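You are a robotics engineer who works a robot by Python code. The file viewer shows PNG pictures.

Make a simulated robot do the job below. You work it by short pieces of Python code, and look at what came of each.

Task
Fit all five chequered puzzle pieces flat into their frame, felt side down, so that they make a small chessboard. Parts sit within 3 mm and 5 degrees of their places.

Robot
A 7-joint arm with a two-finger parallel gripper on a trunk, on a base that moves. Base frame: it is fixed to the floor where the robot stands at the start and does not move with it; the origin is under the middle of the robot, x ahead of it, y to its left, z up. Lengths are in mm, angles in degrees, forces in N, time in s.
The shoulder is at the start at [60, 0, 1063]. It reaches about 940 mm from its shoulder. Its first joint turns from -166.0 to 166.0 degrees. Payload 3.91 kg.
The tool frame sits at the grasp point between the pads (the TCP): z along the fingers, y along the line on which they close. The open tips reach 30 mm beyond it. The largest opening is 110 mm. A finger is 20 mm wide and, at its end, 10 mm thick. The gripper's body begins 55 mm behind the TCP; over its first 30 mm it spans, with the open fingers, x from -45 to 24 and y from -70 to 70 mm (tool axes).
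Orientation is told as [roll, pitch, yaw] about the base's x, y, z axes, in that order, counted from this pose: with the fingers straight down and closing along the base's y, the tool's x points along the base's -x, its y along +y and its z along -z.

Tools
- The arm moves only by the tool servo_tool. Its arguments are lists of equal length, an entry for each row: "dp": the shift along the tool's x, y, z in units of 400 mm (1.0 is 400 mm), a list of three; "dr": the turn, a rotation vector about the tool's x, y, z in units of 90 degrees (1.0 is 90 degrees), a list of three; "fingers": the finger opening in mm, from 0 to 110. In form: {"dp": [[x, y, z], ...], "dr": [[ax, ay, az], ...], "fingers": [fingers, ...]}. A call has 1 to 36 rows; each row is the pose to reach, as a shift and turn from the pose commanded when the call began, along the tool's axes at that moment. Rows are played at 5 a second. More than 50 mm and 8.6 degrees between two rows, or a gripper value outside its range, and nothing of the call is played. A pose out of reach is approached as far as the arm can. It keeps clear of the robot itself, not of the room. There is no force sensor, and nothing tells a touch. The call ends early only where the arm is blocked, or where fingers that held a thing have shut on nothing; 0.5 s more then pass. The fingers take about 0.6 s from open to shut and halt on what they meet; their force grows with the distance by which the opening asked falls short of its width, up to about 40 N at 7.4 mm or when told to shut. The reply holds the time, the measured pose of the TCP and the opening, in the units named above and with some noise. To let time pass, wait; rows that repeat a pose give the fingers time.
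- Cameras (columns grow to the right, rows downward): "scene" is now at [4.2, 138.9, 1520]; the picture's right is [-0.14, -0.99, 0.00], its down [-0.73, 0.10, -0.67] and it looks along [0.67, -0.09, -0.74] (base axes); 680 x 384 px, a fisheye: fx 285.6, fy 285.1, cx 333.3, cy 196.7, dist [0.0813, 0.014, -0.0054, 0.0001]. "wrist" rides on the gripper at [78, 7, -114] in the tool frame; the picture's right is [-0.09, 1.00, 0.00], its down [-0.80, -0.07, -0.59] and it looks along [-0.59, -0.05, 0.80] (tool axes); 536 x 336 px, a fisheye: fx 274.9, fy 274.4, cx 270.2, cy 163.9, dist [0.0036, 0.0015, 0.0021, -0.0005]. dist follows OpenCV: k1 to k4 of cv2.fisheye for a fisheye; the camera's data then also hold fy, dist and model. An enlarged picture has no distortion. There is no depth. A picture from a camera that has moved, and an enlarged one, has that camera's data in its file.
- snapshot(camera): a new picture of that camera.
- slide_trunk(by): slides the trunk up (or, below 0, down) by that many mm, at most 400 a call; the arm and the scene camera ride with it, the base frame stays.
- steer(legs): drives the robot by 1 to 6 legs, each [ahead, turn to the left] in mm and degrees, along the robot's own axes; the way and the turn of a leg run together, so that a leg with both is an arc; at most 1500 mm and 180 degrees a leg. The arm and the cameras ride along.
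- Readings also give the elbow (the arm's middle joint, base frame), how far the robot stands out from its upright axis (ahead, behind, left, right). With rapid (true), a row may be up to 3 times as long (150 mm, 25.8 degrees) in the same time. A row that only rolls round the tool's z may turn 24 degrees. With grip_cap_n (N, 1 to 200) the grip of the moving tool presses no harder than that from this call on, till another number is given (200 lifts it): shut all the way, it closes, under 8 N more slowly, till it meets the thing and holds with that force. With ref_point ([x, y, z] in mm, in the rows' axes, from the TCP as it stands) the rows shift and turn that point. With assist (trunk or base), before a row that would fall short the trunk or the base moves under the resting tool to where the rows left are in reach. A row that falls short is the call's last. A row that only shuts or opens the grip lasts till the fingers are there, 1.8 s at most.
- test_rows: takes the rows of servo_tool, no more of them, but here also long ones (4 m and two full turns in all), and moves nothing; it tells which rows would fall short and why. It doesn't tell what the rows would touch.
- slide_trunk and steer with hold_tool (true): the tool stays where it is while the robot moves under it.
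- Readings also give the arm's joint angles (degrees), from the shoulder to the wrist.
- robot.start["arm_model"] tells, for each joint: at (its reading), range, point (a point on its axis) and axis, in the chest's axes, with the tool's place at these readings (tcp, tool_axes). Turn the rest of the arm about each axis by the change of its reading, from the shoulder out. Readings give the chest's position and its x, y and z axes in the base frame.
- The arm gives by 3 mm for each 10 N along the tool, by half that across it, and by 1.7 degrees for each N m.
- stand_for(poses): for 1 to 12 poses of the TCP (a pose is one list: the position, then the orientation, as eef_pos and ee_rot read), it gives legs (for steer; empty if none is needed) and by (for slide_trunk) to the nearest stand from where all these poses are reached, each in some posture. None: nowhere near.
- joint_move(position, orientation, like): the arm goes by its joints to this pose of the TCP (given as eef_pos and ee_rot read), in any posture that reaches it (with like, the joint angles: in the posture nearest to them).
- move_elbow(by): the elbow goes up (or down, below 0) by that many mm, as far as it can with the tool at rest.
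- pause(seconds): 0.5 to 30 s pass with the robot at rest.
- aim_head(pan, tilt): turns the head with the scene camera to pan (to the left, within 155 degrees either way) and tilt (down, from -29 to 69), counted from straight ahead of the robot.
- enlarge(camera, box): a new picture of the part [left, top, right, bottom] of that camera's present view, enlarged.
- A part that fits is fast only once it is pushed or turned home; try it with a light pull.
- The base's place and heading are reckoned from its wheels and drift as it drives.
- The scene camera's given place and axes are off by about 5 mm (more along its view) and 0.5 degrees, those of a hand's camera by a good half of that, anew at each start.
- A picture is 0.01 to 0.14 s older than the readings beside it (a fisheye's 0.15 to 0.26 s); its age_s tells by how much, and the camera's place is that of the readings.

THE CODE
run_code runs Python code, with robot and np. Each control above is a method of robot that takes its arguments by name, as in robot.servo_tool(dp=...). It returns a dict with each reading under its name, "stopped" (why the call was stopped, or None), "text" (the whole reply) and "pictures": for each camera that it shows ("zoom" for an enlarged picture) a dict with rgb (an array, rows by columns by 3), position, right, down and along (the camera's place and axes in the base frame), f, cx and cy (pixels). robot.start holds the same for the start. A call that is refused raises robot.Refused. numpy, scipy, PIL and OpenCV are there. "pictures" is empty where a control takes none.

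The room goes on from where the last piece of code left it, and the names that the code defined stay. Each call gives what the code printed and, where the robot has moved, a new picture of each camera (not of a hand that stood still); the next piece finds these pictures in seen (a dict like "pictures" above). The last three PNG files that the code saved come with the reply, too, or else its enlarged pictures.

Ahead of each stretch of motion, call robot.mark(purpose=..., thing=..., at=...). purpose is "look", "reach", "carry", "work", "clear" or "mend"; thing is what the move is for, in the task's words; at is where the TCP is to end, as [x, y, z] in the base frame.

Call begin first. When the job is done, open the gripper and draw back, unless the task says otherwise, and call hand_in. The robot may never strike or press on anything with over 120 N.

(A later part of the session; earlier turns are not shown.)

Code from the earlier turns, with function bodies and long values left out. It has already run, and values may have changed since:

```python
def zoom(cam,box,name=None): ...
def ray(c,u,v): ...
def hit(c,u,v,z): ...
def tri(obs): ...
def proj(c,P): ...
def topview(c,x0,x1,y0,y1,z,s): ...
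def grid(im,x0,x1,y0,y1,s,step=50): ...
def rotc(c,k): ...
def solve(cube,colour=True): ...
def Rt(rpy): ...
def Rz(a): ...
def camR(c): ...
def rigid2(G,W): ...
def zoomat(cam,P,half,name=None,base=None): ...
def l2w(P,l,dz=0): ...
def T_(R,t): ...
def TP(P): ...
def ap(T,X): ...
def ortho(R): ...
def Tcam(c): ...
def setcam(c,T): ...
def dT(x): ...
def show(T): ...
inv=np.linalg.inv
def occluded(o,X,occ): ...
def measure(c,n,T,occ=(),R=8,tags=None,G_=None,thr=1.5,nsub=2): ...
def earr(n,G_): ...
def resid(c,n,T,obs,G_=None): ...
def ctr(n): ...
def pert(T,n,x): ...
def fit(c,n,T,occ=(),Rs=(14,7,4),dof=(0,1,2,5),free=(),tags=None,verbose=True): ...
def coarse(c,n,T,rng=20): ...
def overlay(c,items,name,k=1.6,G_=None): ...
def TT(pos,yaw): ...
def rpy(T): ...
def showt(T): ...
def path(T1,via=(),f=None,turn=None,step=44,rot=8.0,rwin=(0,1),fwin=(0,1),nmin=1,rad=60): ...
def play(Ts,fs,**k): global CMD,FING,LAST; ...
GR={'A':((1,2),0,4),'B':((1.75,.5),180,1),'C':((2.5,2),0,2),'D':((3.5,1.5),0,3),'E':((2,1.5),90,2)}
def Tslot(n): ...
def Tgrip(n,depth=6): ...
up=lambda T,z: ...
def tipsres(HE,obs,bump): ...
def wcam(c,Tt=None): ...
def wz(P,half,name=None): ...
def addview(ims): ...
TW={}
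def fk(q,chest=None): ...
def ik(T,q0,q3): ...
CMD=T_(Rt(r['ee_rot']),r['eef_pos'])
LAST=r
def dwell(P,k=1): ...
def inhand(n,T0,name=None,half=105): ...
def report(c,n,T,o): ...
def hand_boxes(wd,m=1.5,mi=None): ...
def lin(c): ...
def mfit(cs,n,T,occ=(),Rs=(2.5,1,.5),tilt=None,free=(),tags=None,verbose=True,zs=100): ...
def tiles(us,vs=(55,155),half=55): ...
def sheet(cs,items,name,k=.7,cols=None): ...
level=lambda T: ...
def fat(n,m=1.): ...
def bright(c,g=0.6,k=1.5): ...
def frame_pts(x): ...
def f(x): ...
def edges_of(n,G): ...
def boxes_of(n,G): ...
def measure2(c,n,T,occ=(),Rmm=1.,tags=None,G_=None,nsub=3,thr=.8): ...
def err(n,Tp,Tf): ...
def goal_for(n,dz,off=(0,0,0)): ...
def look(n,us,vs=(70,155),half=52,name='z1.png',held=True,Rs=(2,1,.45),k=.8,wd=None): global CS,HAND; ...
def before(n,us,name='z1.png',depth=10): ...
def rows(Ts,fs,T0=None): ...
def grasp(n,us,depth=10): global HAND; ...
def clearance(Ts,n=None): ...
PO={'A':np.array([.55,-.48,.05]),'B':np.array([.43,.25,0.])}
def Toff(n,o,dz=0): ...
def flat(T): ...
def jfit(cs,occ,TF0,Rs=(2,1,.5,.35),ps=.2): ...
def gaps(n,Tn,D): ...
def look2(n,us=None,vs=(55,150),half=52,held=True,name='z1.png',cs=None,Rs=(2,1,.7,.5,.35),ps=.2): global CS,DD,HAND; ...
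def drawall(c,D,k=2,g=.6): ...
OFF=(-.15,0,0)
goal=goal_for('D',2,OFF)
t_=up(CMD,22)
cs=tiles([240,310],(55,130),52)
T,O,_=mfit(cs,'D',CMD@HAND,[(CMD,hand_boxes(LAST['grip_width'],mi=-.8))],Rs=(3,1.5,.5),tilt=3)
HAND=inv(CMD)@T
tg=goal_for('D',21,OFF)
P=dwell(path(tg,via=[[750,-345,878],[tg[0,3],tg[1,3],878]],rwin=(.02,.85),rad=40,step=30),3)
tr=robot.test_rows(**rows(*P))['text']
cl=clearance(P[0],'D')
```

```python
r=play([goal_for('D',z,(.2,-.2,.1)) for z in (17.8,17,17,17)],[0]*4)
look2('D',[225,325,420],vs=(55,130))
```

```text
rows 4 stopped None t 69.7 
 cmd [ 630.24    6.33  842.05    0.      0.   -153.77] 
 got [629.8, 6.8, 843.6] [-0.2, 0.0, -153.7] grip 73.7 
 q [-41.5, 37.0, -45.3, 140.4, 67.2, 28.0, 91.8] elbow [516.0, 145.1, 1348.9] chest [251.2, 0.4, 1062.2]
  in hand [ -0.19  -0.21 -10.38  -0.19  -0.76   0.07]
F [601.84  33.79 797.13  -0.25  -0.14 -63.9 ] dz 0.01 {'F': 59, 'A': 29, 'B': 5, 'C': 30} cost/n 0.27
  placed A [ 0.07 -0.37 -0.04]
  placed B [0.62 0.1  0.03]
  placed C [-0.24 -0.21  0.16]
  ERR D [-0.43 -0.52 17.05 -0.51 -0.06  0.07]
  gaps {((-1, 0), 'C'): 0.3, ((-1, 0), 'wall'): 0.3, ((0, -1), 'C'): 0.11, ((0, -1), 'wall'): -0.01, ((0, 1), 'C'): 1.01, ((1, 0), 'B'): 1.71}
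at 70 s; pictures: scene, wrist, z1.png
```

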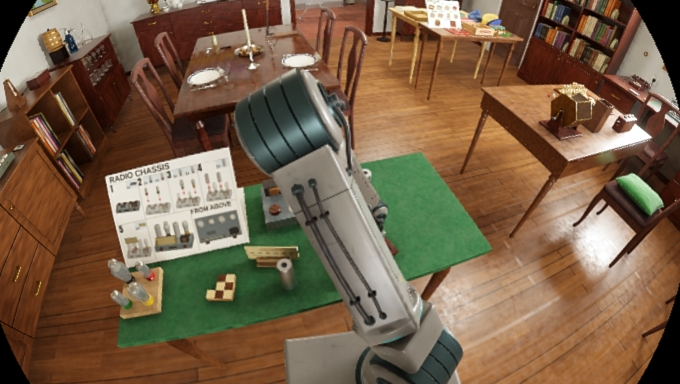

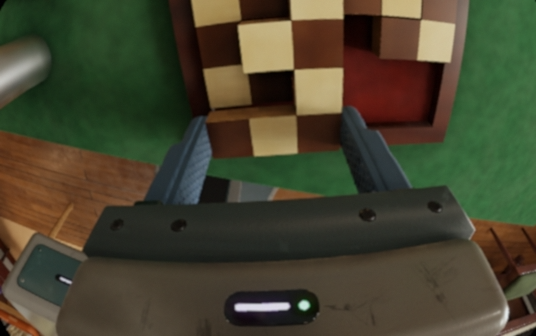

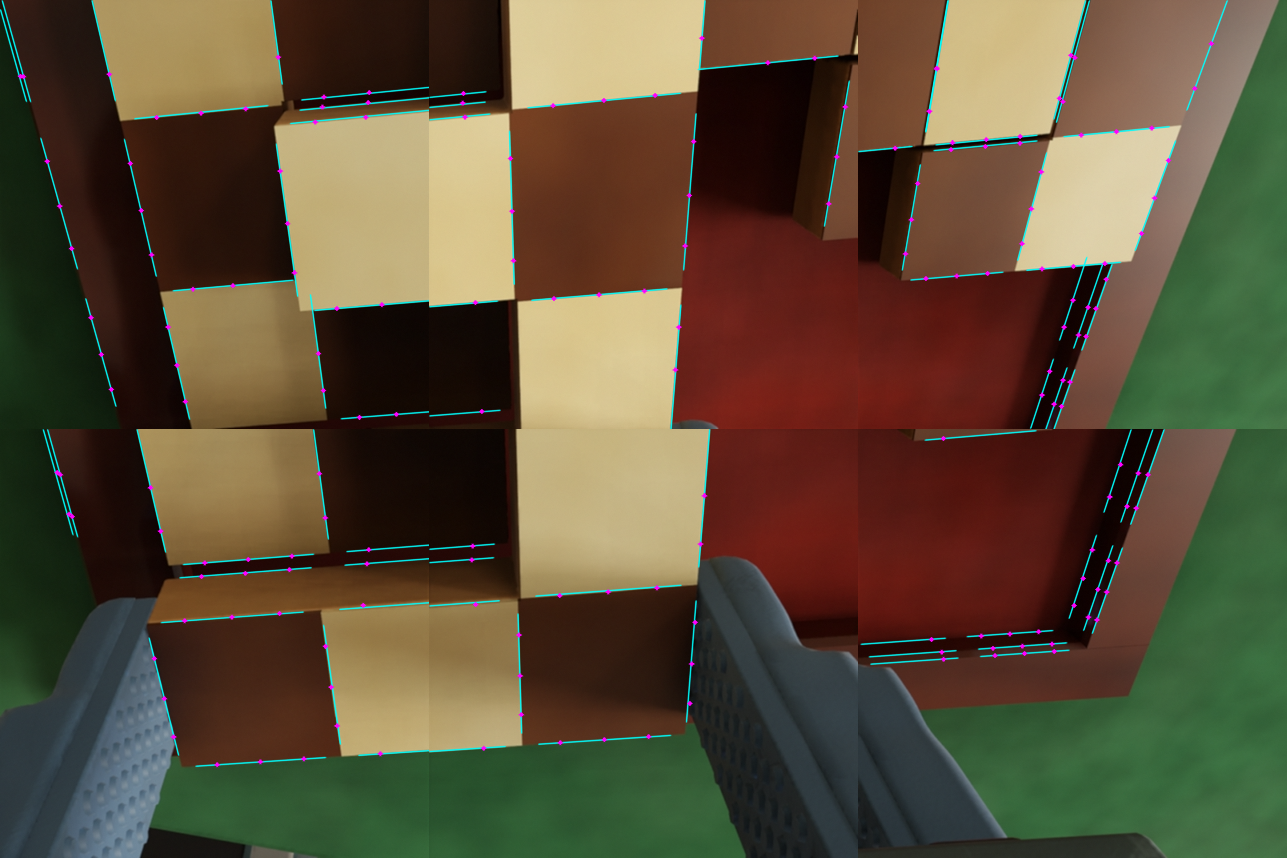

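```python
r=play([goal_for('D',z,(-.15,-.17,.1)) for z in (16.2,15,13.8,12.5,12.5,12.5)],[0]*6)
look2('D',[225,325,420],vs=(55,130))
```

```text
rows 6 stopped None t 71.0 
 cmd [ 630.77    6.27  837.51    0.      0.   -153.74] 
 got [630.2, 6.0, 837.4] [-0.2, 0.0, -153.7] grip 73.7 
 q [-40.5, 37.7, -44.3, 140.2, 68.5, 27.6, 90.6] elbow [520.6, 143.8, 1348.0] chest [251.2, 0.5, 1062.2]
  in hand [ -0.19  -0.2  -10.39  -0.18  -0.77   0.06]
F [601.63  34.68 797.2   -0.22  -0.16 -63.9 ] dz -0.03 {'F': 56, 'A': 30, 'B': 5, 'C': 33} cost/n 0.28
  placed A [ 0.08 -0.4  -0.03]
  placed B [0.67 0.09 0.04]
  placed C [-0.23 -0.27  0.16]
  ERR D [ 0.74 -0.23 12.38 -0.55 -0.02  0.1 ]
  gaps {((-1, 0), 'C'): 1.46, ((-1, 0), 'wall'): 1.47, ((0, -1), 'C'): 0.45, ((0, -1), 'wall'): 0.24, ((0, 1), 'C'): 0.71, ((1, 0), 'B'): 0.62}
at 71 s; pictures: scene, wrist, z1.png
```

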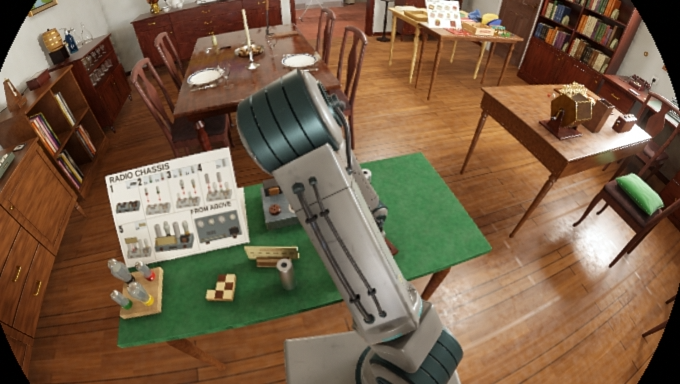

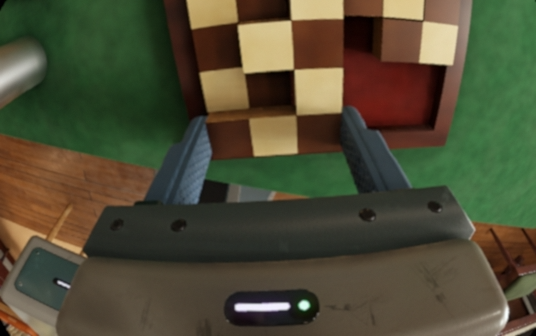

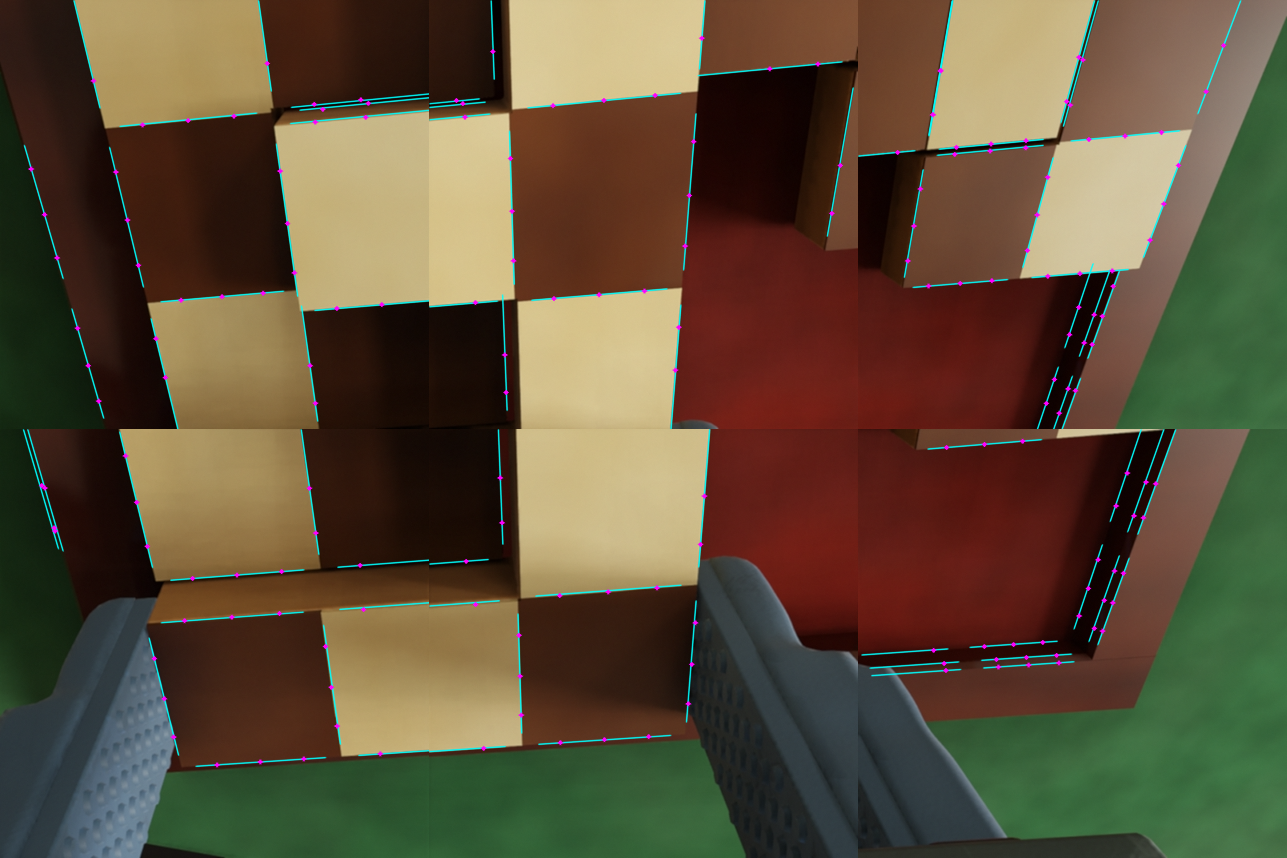

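```python
r=play([goal_for('D',z,(u,v,.1)) for z,u,v in ((10.5,.45,0),(8,.25,.05),(5.5,.05,.05),(3.8,-.3,0),(3.1,-.55,0),(3.1,-.55,0),(3.1,-.55,0))],[0]*7)
look2('D',[222,325,425],vs=(55,130))
```

```text
rows 7 stopped None t 72.5 
 cmd [ 630.52    7.56  828.23    0.      0.   -153.74] 
 got [631.8, 8.3, 827.4] [-0.2, 0.0, -153.7] grip 73.7 
 q [-38.9, 38.9, -42.0, 140.0, 71.6, 26.5, 88.2] elbow [530.3, 142.5, 1340.5] chest [251.2, 0.5, 1062.2]
  in hand [ -0.18  -0.17 -10.41  -0.13  -0.8    0.07]
F [601.31  34.87 797.68  -0.2   -0.18 -63.98] dz -0.01 {'F': 55, 'A': 31, 'B': 7, 'C': 21} cost/n 0.24
  placed A [ 0.08 -0.41 -0.  ]
  placed B [0.66 0.07 0.03]
  placed C [-0.23 -0.13  0.12]
  ERR D [-0.29  0.4   2.59 -0.6   0.05  0.17]
  gaps {((-1, 0), 'C'): 0.4, ((-1, 0), 'wall'): 0.45, ((0, -1), 'C'): 0.91, ((0, -1), 'wall'): 0.8, ((0, 1), 'C'): 0.25, ((1, 0), 'B'): 1.69}
at 73 s; pictures: scene, wrist, z1.png
```

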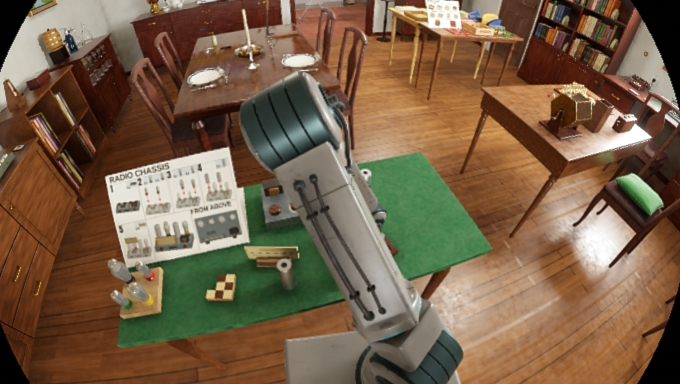

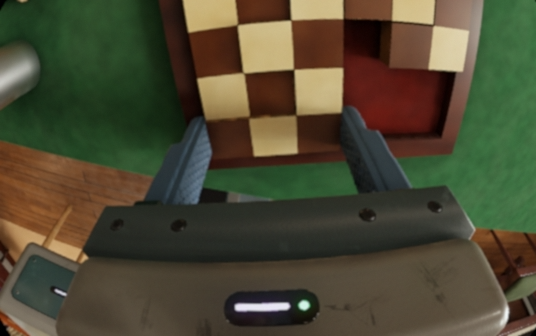

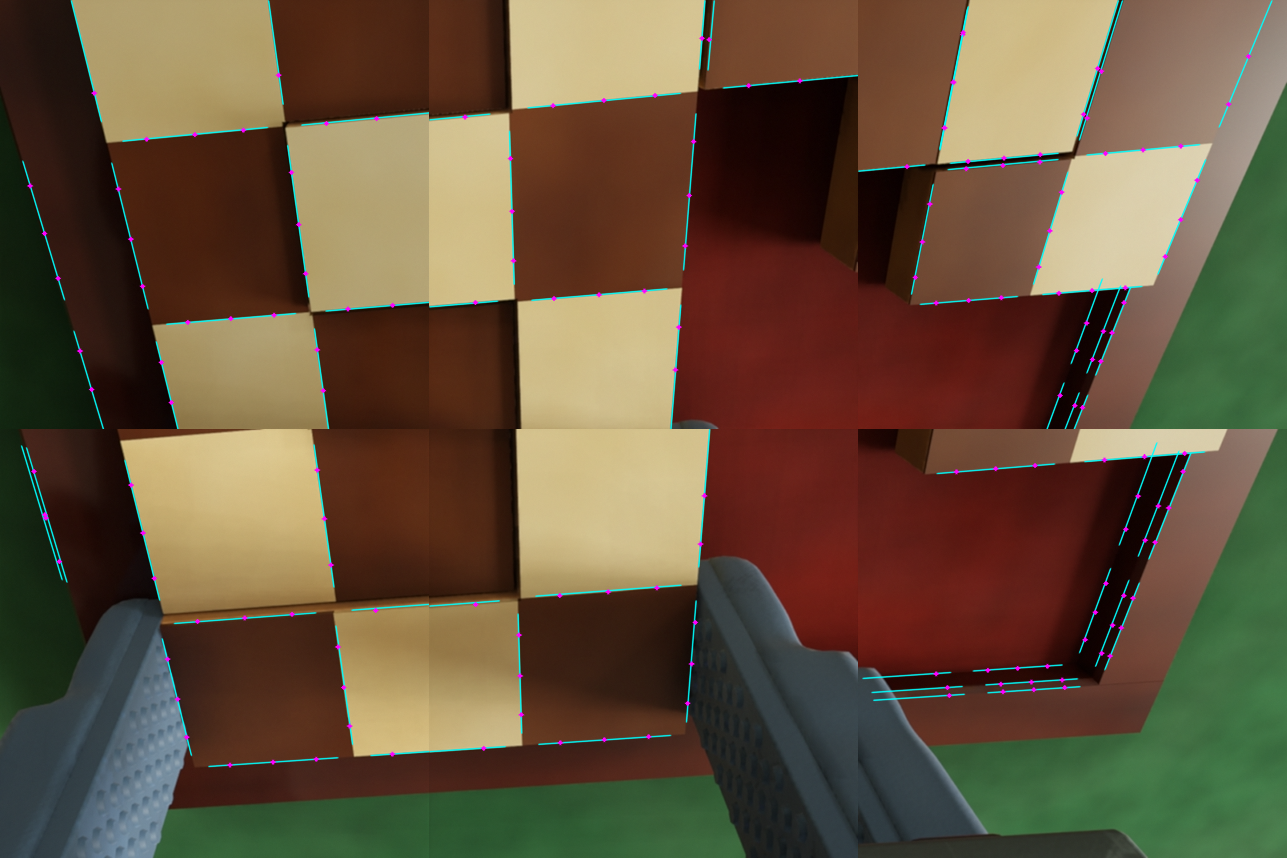

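```python
robot.mark(purpose='clear',thing='fourth chequered puzzle piece',at=up(CMD,60)[:3,3].round().tolist())
PO['D']=np.array([-.3,.3,.15]);PO['C']=np.array([-.22,-.13,.1]);PO['B']=np.array([.55,.1,0])
r=play([CMD.copy()]*2,[83]*2)
look2('D',[222,325,425],vs=(55,130),held=False,name='z2.png')
mfit(CS,'D',DD['D'],[(CMD,hand_boxes(83))],tilt=2,Rs=(1,.4),tags=('int','top'));print(show(DD['D']))
for m in PO: PO[m]=err(m,DD[m],DD['F'])[[0,1,5]]
TW['E']=TP([576.5,445.5,796.0,-95.1])
tg=TW['E']@Tgrip('E',9);hv=up(tg,22)
P=dwell(path(hv,via=[[CMD[0,3],CMD[1,3]+6,955],[tg[0,3],tg[1,3],955]],f=64,turn=149,rwin=(.06,.88),fwin=(.12,.7),rad=60,step=40),2)
tr=robot.test_rows(**rows(*P))['text'];cl=clearance(P[0]);print(tr,len(P[0]),cl)
if tr.startswith('every') and cl>20:
    robot.mark(purpose='reach',thing='fifth chequered puzzle piece',at=tg[:3,3].round().tolist())
    r=play(*P)
    c=wz(ap(TW['E'],ctr('E')),90);TW['E']=coarse(c,'E',TW['E'],10)
    before('E',[225,310])
```

```text
rows 2 stopped None t 73.3 
 cmd [ 630.52    7.56  828.23    0.      0.   -153.74] 
 got [631.8, 8.4, 827.3] [-0.2, 0.0, -153.7] grip 83.1 
 q [-38.9, 38.9, -42.0, 140.0, 71.6, 26.5, 88.2] elbow [530.3, 142.5, 1340.5] chest [251.2, 0.5, 1062.2]
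F [601.28  34.63 798.07  -0.24  -0.19 -64.  ] dz -0.01 {'F': 52, 'A': 31, 'B': 7, 'C': 43, 'D': 55} cost/n 0.42
  placed A [ 0.08 -0.42  0.02]
  placed B [0.68 0.03 0.02]
  placed C [-0.2  -0.2   0.14]
  placed D [-0.58  0.39  0.14]
D [ 691.11   79.25  805.11    0.26   -0.53 -153.88] n 55 med 0.019 {} sd [0.03 0.03 0.08 0.1  0.09 0.03]
[ 691.1    79.27  805.64    0.19   -0.24 -153.86]
every row is in reach 25 32.0
rows 25 stopped None t 78.5 
 cmd [609.41 392.36 839.     0.     0.    -5.1 ] 
 got [610.6, 393.3, 838.4] [0.3, 0.1, -5.0] grip 65.5 
 q [-68.2, 43.2, -20.3, 107.3, 25.8, 33.8, 36.4] elbow [428.8, 258.5, 1312.1] chest [250.3, -2.1, 1061.7]
E [577.17 443.34 796.71   0.    -0.   -95.03] n 84 med 0.040 {} sd [0.06 0.02 0.09 0.   0.   0.03]
  grip offset [-0.92 -2.05 22.29  0.   -0.   -0.07]
at 78 s; pictures: scene, wrist, z2.png, z1.png
```

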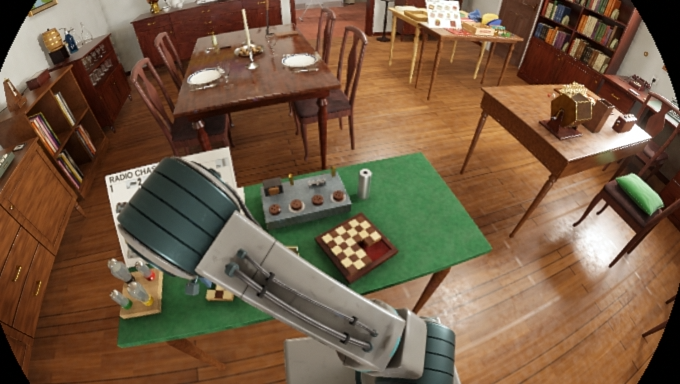

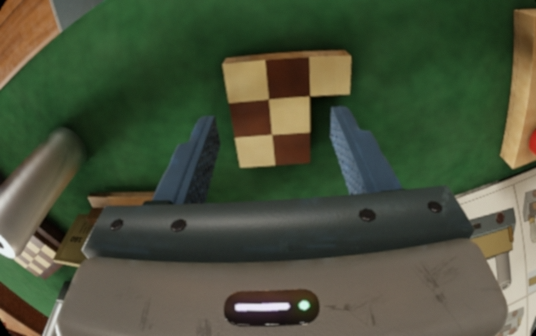

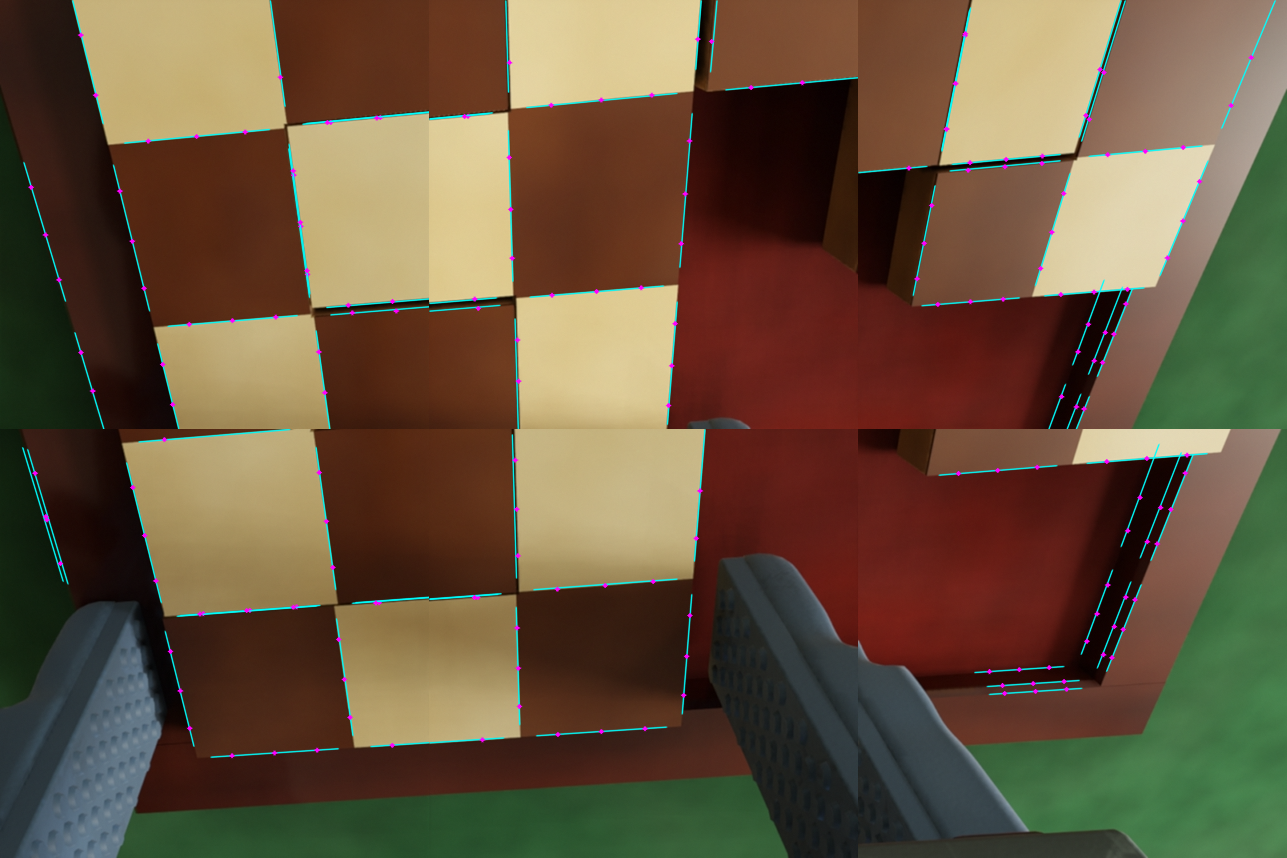

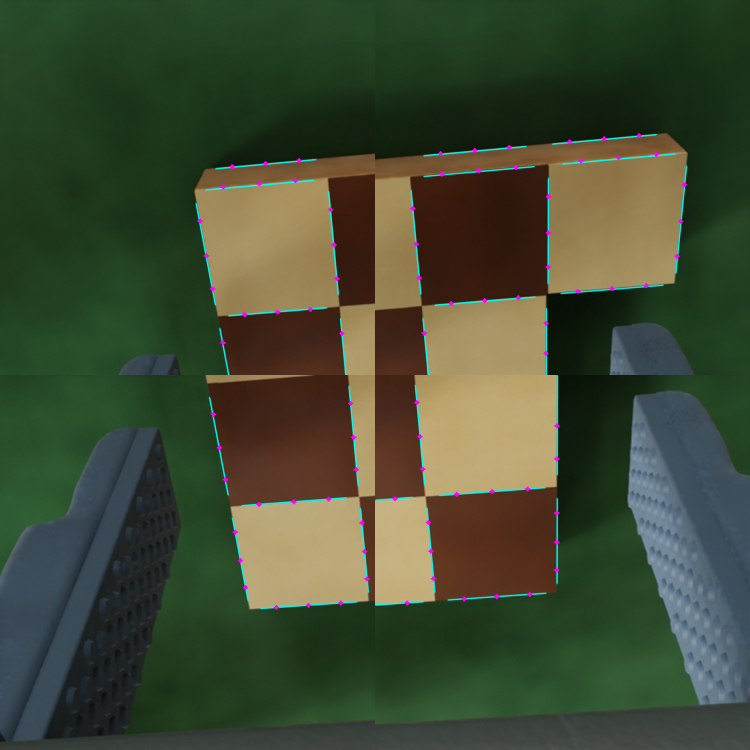

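```python
GR['E']=((2,1.54),90,2)
grasp('E',[225,315],9.2)
sB=zoom('scene',[312,205,400,293],'z2.png')
```

```text
rows 5 stopped None t 80.3 
 cmd [611.14 390.16 817.51   0.     0.    -5.03] 
 got [611.4, 391.7, 816.7] [0.2, 0.1, -5.0] grip 48.1 
 q [-66.9, 45.7, -18.9, 107.0, 26.7, 31.6, 35.4] elbow [439.2, 267.1, 1303.2] chest [250.3, -2.0, 1061.7]
E [577.34 443.33 795.56   0.18  -0.44 -94.98] n 84 med 0.027 {} sd [0.05 0.02 0.08 0.1  0.08 0.04]
  in hand [-0.12  0.27 -8.55  0.44 -0.18 -0.05]
at 80 s; pictures: scene, wrist, z1.png, z2.png
```

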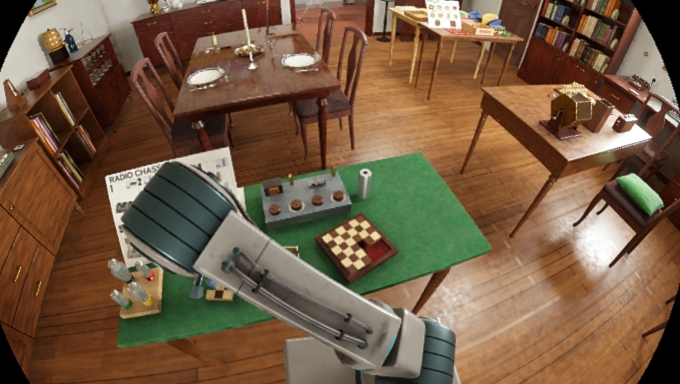

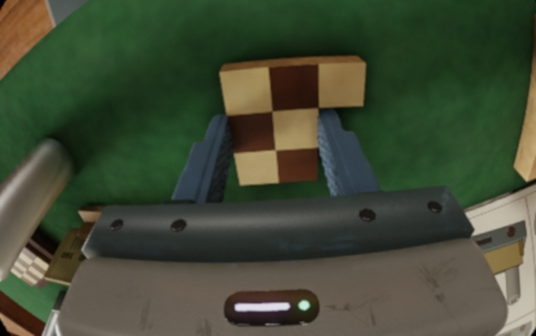

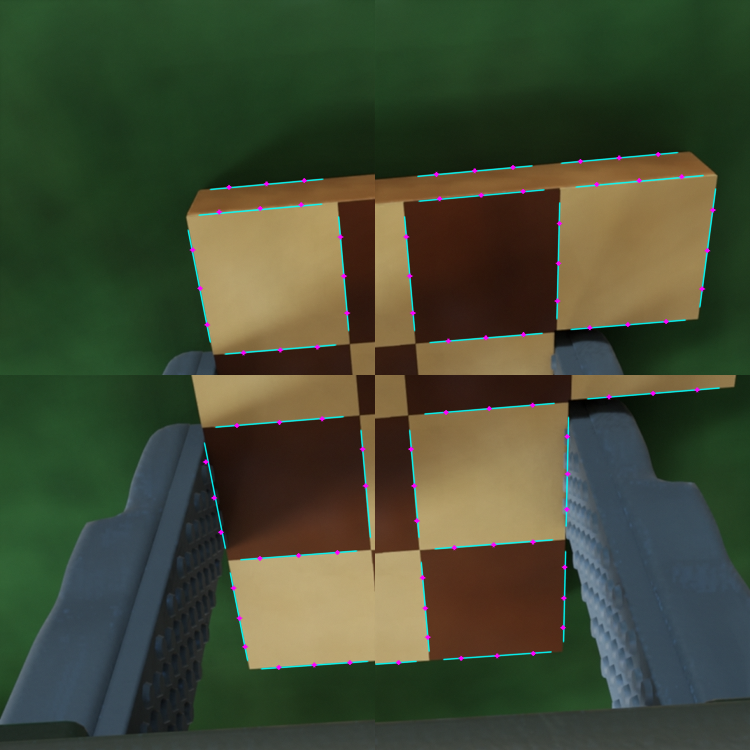

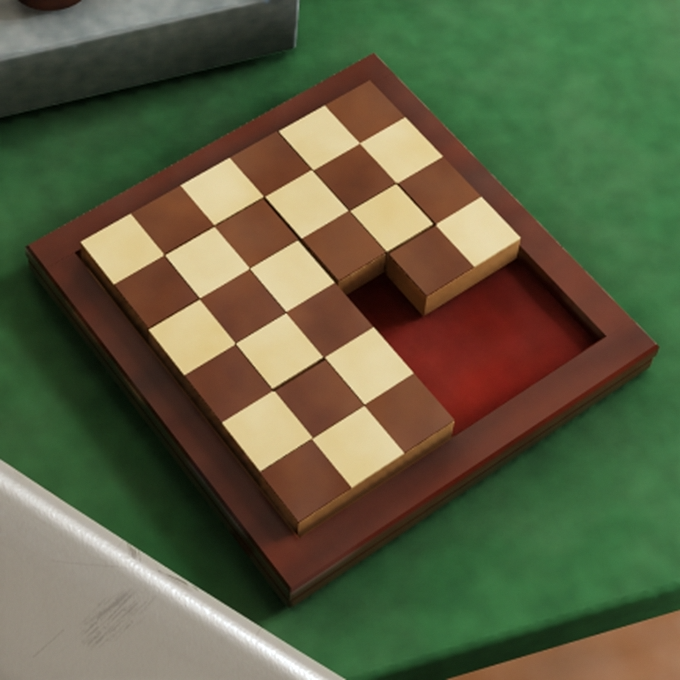

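```python
OFF=(-.2,-.6,0)
TW['F']=TP([601.5,34.6,797.4,-63.92])
goal=goal_for('E',9.3,OFF)
robot.mark(purpose='carry',thing='fifth chequered puzzle piece',at=goal[:3,3].round().tolist())
h0=show(HAND@Tgrip('E',0))
r=play(*dwell(path(up(CMD,22),step=15),1))
cs=tiles([225,315],(70,155),52);T,O,_=mfit(cs,'E',CMD@HAND,[(CMD,hand_boxes(LAST['grip_width'],mi=-.8))],Rs=(3,1.5,.5),tilt=3)
HAND=inv(CMD)@T;h1=show(HAND@Tgrip('E',0));print('  in hand',h1)
assert np.abs(h1-h0).max()<.3
tg=goal_for('E',19.5,OFF);print(showt(tg))
P=dwell(path(tg,via=[[CMD[0,3],CMD[1,3]-8,958],[tg[0,3],tg[1,3]+15,958]],rwin=(.1,.8),rad=70,step=34),3)
tr=robot.test_rows(**rows(*P))['text'];cl=clearance(P[0],'E');print(tr,len(P[0]),cl)
if tr.startswith('every') and cl>20:
    r=play(*P)
    look2('E',[235,335,435],vs=(60,150),Rs=(3,2,1,.7,.5,.35))
```

```text
rows 4 stopped None t 81.3 
 cmd [611.14 390.16 839.51   0.     0.    -5.03] 
 got [611.8, 391.6, 839.2] [0.2, 0.1, -5.0] grip 48.1 
 q [-67.8, 43.1, -20.2, 107.4, 25.4, 33.8, 36.4] elbow [430.2, 257.3, 1317.2] chest [250.3, -2.0, 1061.6]
E [577.34 443.33 817.55   0.17  -0.47 -94.98] n 84 med 0.026 {} sd [0.05 0.02 0.08 0.1  0.08 0.04]
  in hand [-0.12  0.29 -8.56  0.47 -0.17 -0.05]
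[673.19 -56.17 846.4    0.     0.   -63.97]
every row is in reach 23 27.034333358009462
rows 23 stopped None t 86.0 
 cmd [673.19 -56.17 846.4    0.     0.   -63.97] 
 got [672.8, -54.6, 846.7] [-0.2, -0.1, -63.9] grip 48.1 
 q [-18.5, 34.3, -31.1, 132.1, 44.7, 24.1, 13.9] elbow [547.0, 57.9, 1360.2] chest [251.9, -1.3, 1062.8]
  in hand [-0.19  0.26 -8.54  0.5  -0.03  0.02]
F [602.53  34.99 798.51   0.27   0.14 -64.  ] dz 0.04 {'F': 26, 'A': 54, 'B': 50, 'C': 23, 'D': 41} cost/n 0.58
  placed A [-0.01 -0.43  0.03]
  placed B [0.23 0.02 0.1 ]
  placed C [-0.06 -0.03  0.22]
  placed D [-0.66  0.55  0.05]
  ERR E [-0.45 -1.34 18.5  -0.77 -0.17  0.01]
  gaps {((-1, 0), 'D'): 0.82, ((0, -1), 'wall'): -0.85, ((0, 1), 'A'): 1.71, ((0, 1), 'B'): 2.21, ((1, 0), 'A'): 1.01, ((1, 0), 'wall'): 1.1}
at 86 s; pictures: scene, wrist, z1.png
```

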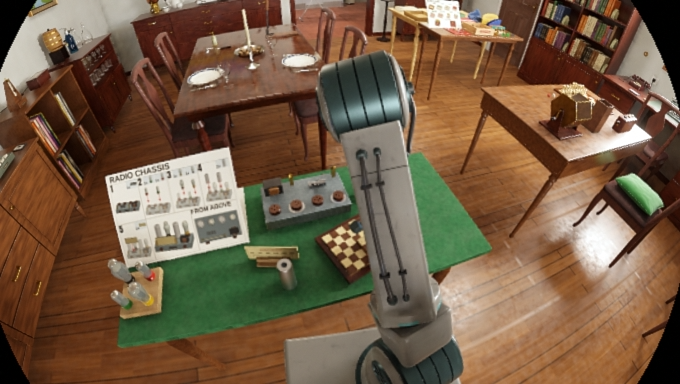

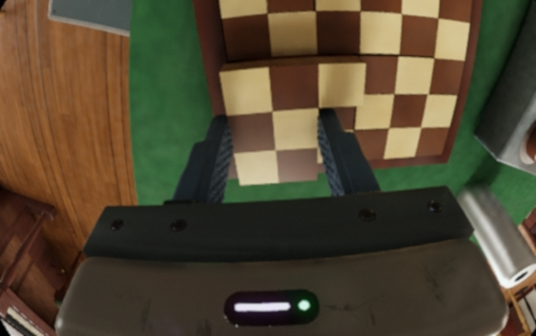

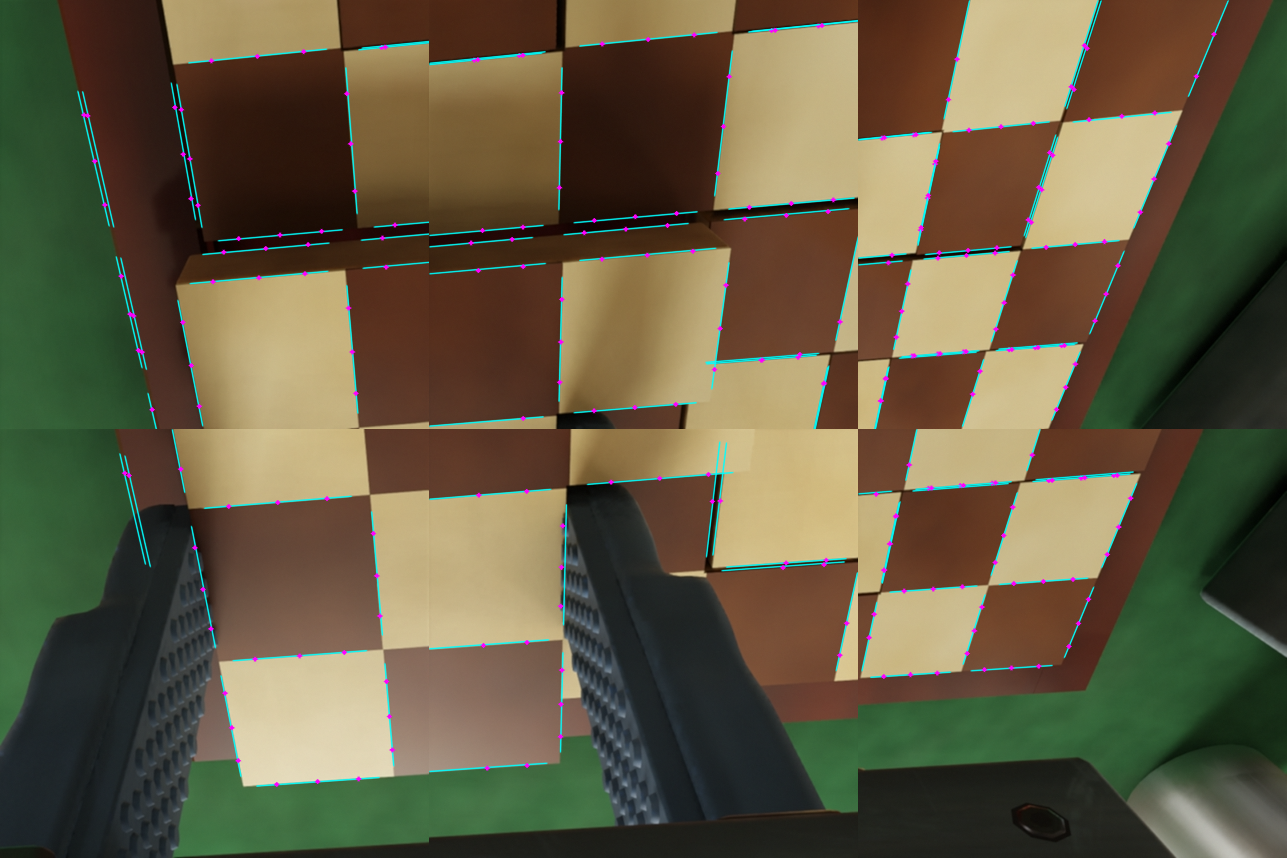

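```python
for m in PO: PO[m]=(PO[m]+err(m,DD[m],DD['F'])[[0,1,5]])/2
r=play([goal_for('E',z,(-.45,v,.02)) for z,v in ((17.2,-1.5),(15.5,-1.5),(13.8,-1.45),(12.3,-1.1),(11.5,-.7),(11.5,-.7),(11.5,-.7))],[0]*7)
look2('E',[235,335,435],vs=(60,150))
```

```text
rows 7 stopped None t 87.5 
 cmd [673.95 -55.73 839.4    0.     0.   -63.96] 
 got [675.3, -55.5, 839.4] [-0.1, -0.2, -63.9] grip 48.1 
 q [-17.4, 35.3, -29.7, 131.8, 45.8, 23.3, 13.0] elbow [553.5, 55.6, 1357.0] chest [251.8, -1.3, 1062.8]
  in hand [-0.2   0.26 -8.54  0.49 -0.03  0.01]
F [601.18  35.52 798.38   0.26   0.24 -63.84] dz 0.07 {'F': 23, 'A': 53, 'B': 48, 'C': 23, 'D': 33} cost/n 0.48
  placed A [ 0.27 -0.34  0.12]
  placed B [ 0.16 -0.04  0.18]
  placed C [-0.13  0.    0.17]
  placed D [-0.77  0.57 -0.01]
  ERR E [ 0.63  0.19 11.84 -0.75 -0.27 -0.12]
  gaps {((-1, 0), 'D'): 2.01, ((0, -1), 'wall'): 0.6, ((0, 1), 'A'): 0.2, ((0, 1), 'B'): 0.56, ((1, 0), 'A'): 0.12, ((1, 0), 'wall'): -0.05}
at 88 s; pictures: scene, wrist, z1.png
```

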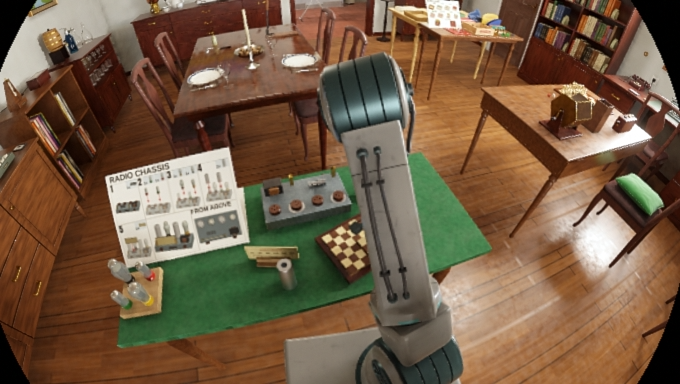

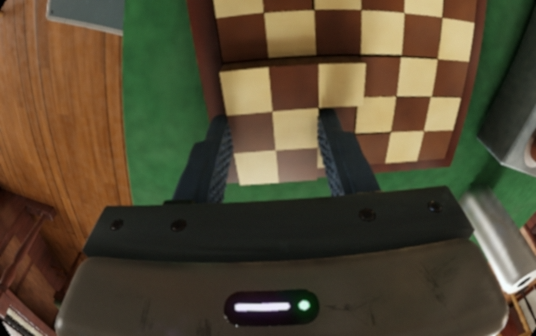

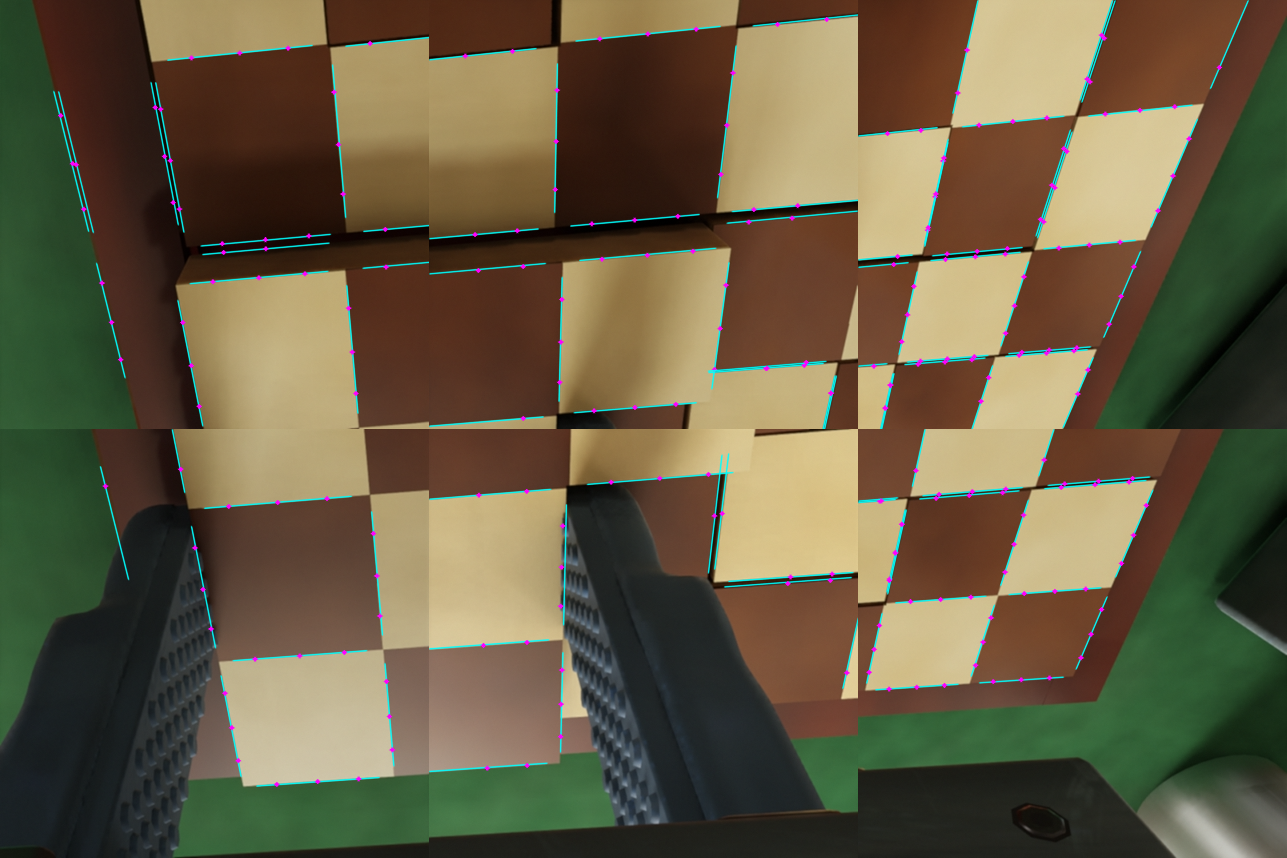

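```python
PO['A']=err('A',DD['A'],DD['F'])[[0,1,5]]
r=play([goal_for('E',z,(-.1,.25,-.02)) for z in (10.5,9.4,9.4,9.4)],[0]*4)
look2('E',[235,335,435],vs=(60,150))
```

```text
rows 4 stopped None t 88.4 
 cmd [673.84 -54.89 836.96   0.     0.   -63.85] 
 got [673.7, -53.7, 836.2] [-0.1, -0.1, -63.8] grip 48.1 
 q [-17.3, 35.5, -29.4, 131.7, 46.1, 23.0, 12.9] elbow [553.9, 52.6, 1354.9] chest [251.9, -1.3, 1062.8]
  in hand [-0.16  0.28 -8.57  0.53 -0.09  0.02]
F [600.87  34.84 797.46   0.25   0.23 -63.8 ] dz 0.1 {'F': 24, 'A': 51, 'B': 51, 'C': 23, 'D': 40} cost/n 0.59
  placed A [ 0.18  0.39 -0.01]
  placed B [0.14 0.27 0.35]
  placed C [-0.13 -0.08  0.18]
  placed D [-0.77  0.52  0.  ]
  ERR E [-0.64  0.95 10.31 -0.78 -0.32 -0.07]
  gaps {((-1, 0), 'D'): 0.77, ((0, -1), 'wall'): 1.4, ((0, 1), 'A'): 0.24, ((0, 1), 'B'): 0.2, ((1, 0), 'A'): 1.28, ((1, 0), 'wall'): 1.23}
at 88 s; pictures: scene, wrist, z1.png
```

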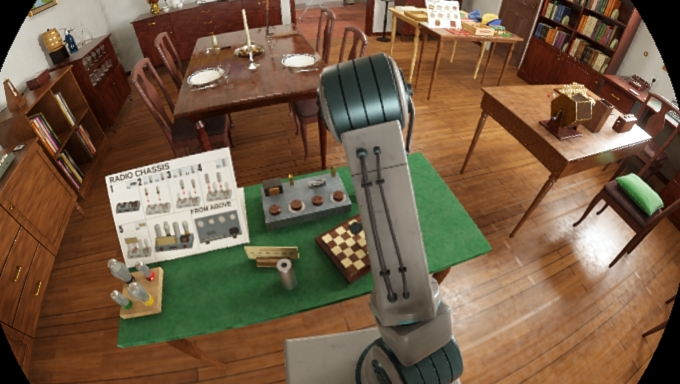

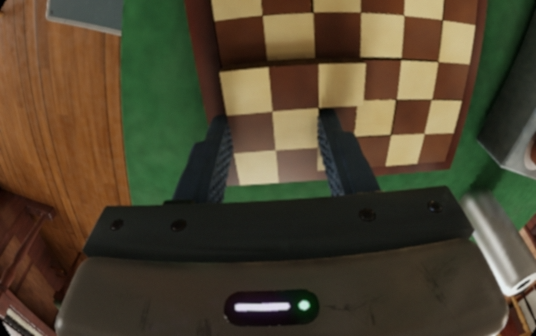

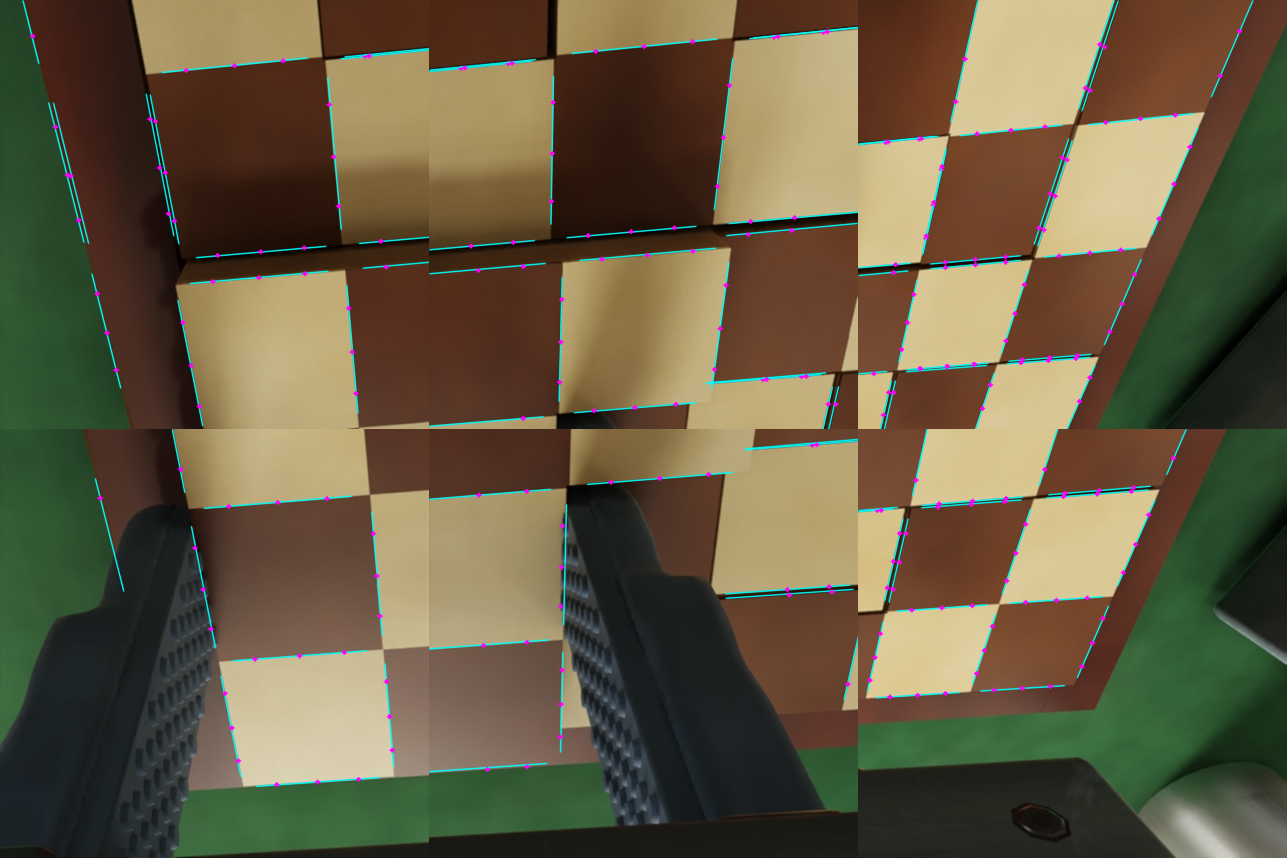

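```python
for m in PO: PO[m]=err(m,DD[m],DD['F'])[[0,1,5]]
robot.mark(purpose='clear',thing='fifth chequered puzzle piece',at=CMD[:3,3].round().tolist())
r=play([CMD.copy()]*3,[58]*3)
PO['E']=np.array([-.5,.6,0])
look2('E',[235,335,435],vs=(60,150),held=False,ps=.4)
TE,_,_=mfit(CS,'E',DD['E'],[(CMD,hand_boxes(58))],tilt=3,Rs=(2,1,.4),tags=('int','top'));print(err('E',TE,DD['F']))
_=zoom('wrist',[190,10,400,200],'z2.png')
```

```text
rows 3 stopped None t 89.4 
 cmd [673.84 -54.89 836.96   0.     0.   -63.85] 
 got [673.4, -53.3, 836.0] [0.0, 0.1, -63.7] grip 57.9 
 q [-17.0, 35.4, -29.0, 131.8, 46.3, 23.0, 12.6] elbow [554.4, 51.0, 1354.0] chest [251.9, -1.2, 1062.8]
F [601.23  34.64 798.01  -0.     0.02 -63.93] dz 0.02 {'F': 37, 'A': 61, 'B': 57, 'C': 23, 'D': 40, 'E': 66} cost/n 0.45
  placed A [0.21 0.55 0.06]
  placed B [0.14 0.3  0.51]
  placed C [-0.08 -0.11  0.25]
  placed D [-0.63  0.51  0.11]
  placed E [-1.08  0.53  0.13]
E [ 701.52    1.46  805.76   -0.01   -0.25 -153.85] n 66 med 0.037 {} sd [0.03 0.04 0.09 0.08 0.14 0.04]
[-1.08  0.55 -0.01 -0.24 -0.02  0.08]
at 89 s; pictures: scene, wrist, z1.png, z2.png
```

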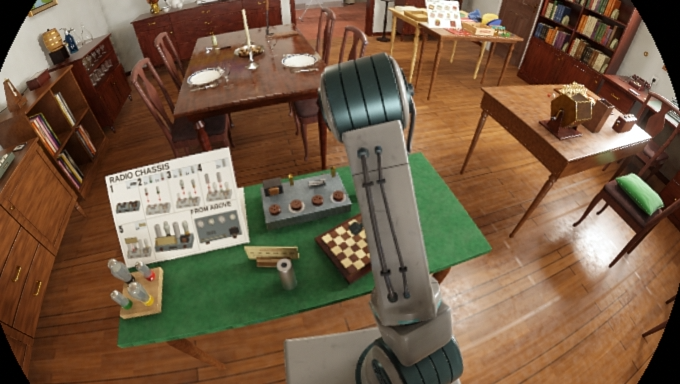

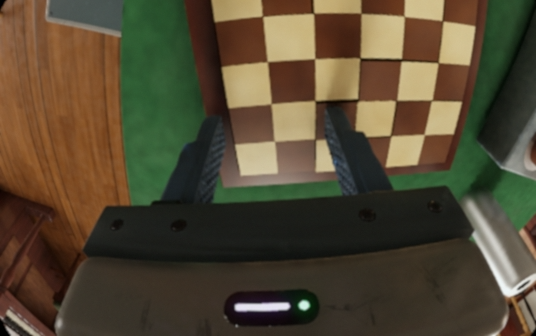

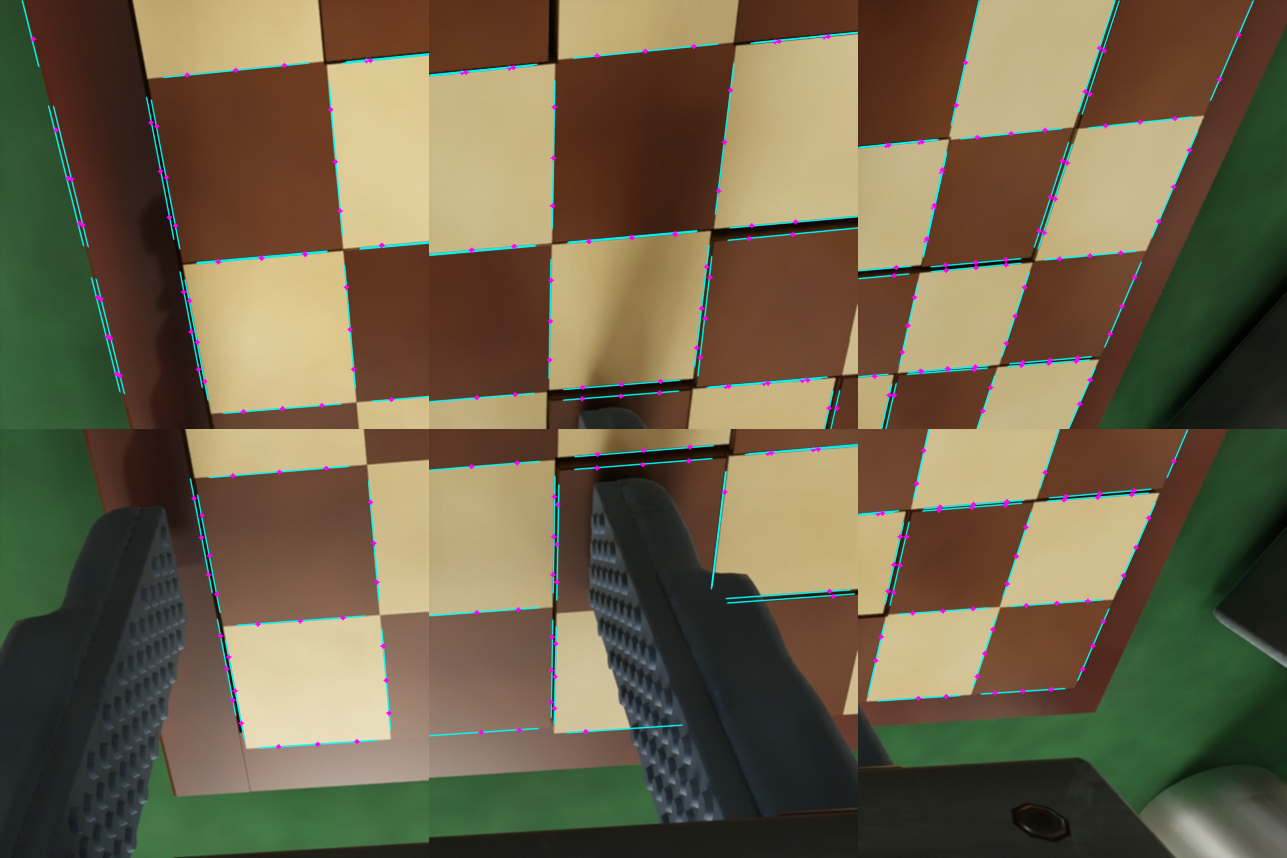

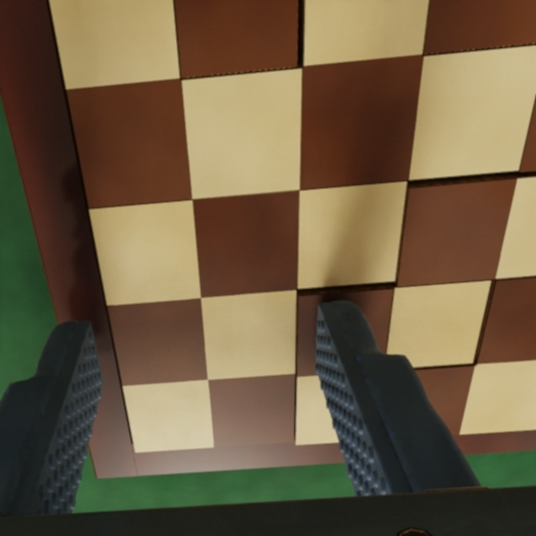

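```python
for m in PO: PO[m]=err(m,DD[m],DD['F'])[[0,1,5]]
tg=TT([630,-250,1000],-30)
P=dwell(path(tg,via=[[CMD[0,3],CMD[1,3],915]],f=110,rwin=(.15,1),fwin=(.1,.6),rad=50),1)
tr=robot.test_rows(**rows(*P))['text'];cl=clearance(P[0]);print(tr,cl)
assert tr.startswith('every') and cl>20
robot.mark(purpose='clear',thing='finished chessboard',at=tg[:3,3].round().tolist())
r=play(*P)
sB=zoom('scene',[312,205,400,293],'z1.png');zoom('scene',[110,130,500,350],'z2.png')
_=jfit([sB],[],TP([606.6,39.6,795.2,-63.36]),Rs=(3,2,1,.8,.55))
```

```text
every row is in reach 113.21646675531045
rows 10 stopped None t 91.6 
 cmd [ 630. -250. 1000.    0.    0.  -30.] 
 got [628.4, -250.9, 998.8] [0.2, -0.2, -29.9] grip 110.1 
 q [-0.2, 18.2, -44.4, 120.9, 17.7, 47.1, -25.0] elbow [457.8, -26.9, 1417.3] chest [251.8, -1.6, 1062.3]
F [604.73  39.57 797.22  -0.08   0.19 -63.38] dz 0.03 {'F': 120, 'A': 63, 'B': 66, 'C': 66, 'D': 66, 'E': 60} cost/n 0.32
  placed A [0.14 0.51 0.01]
  placed B [0.25 0.28 0.46]
  placed C [-0.05 -0.03  0.22]
  placed D [-0.56  0.49  0.08]
  placed E [-1.08  0.61  0.16]
at 92 s; pictures: scene, wrist, z1.png, z2.png
```

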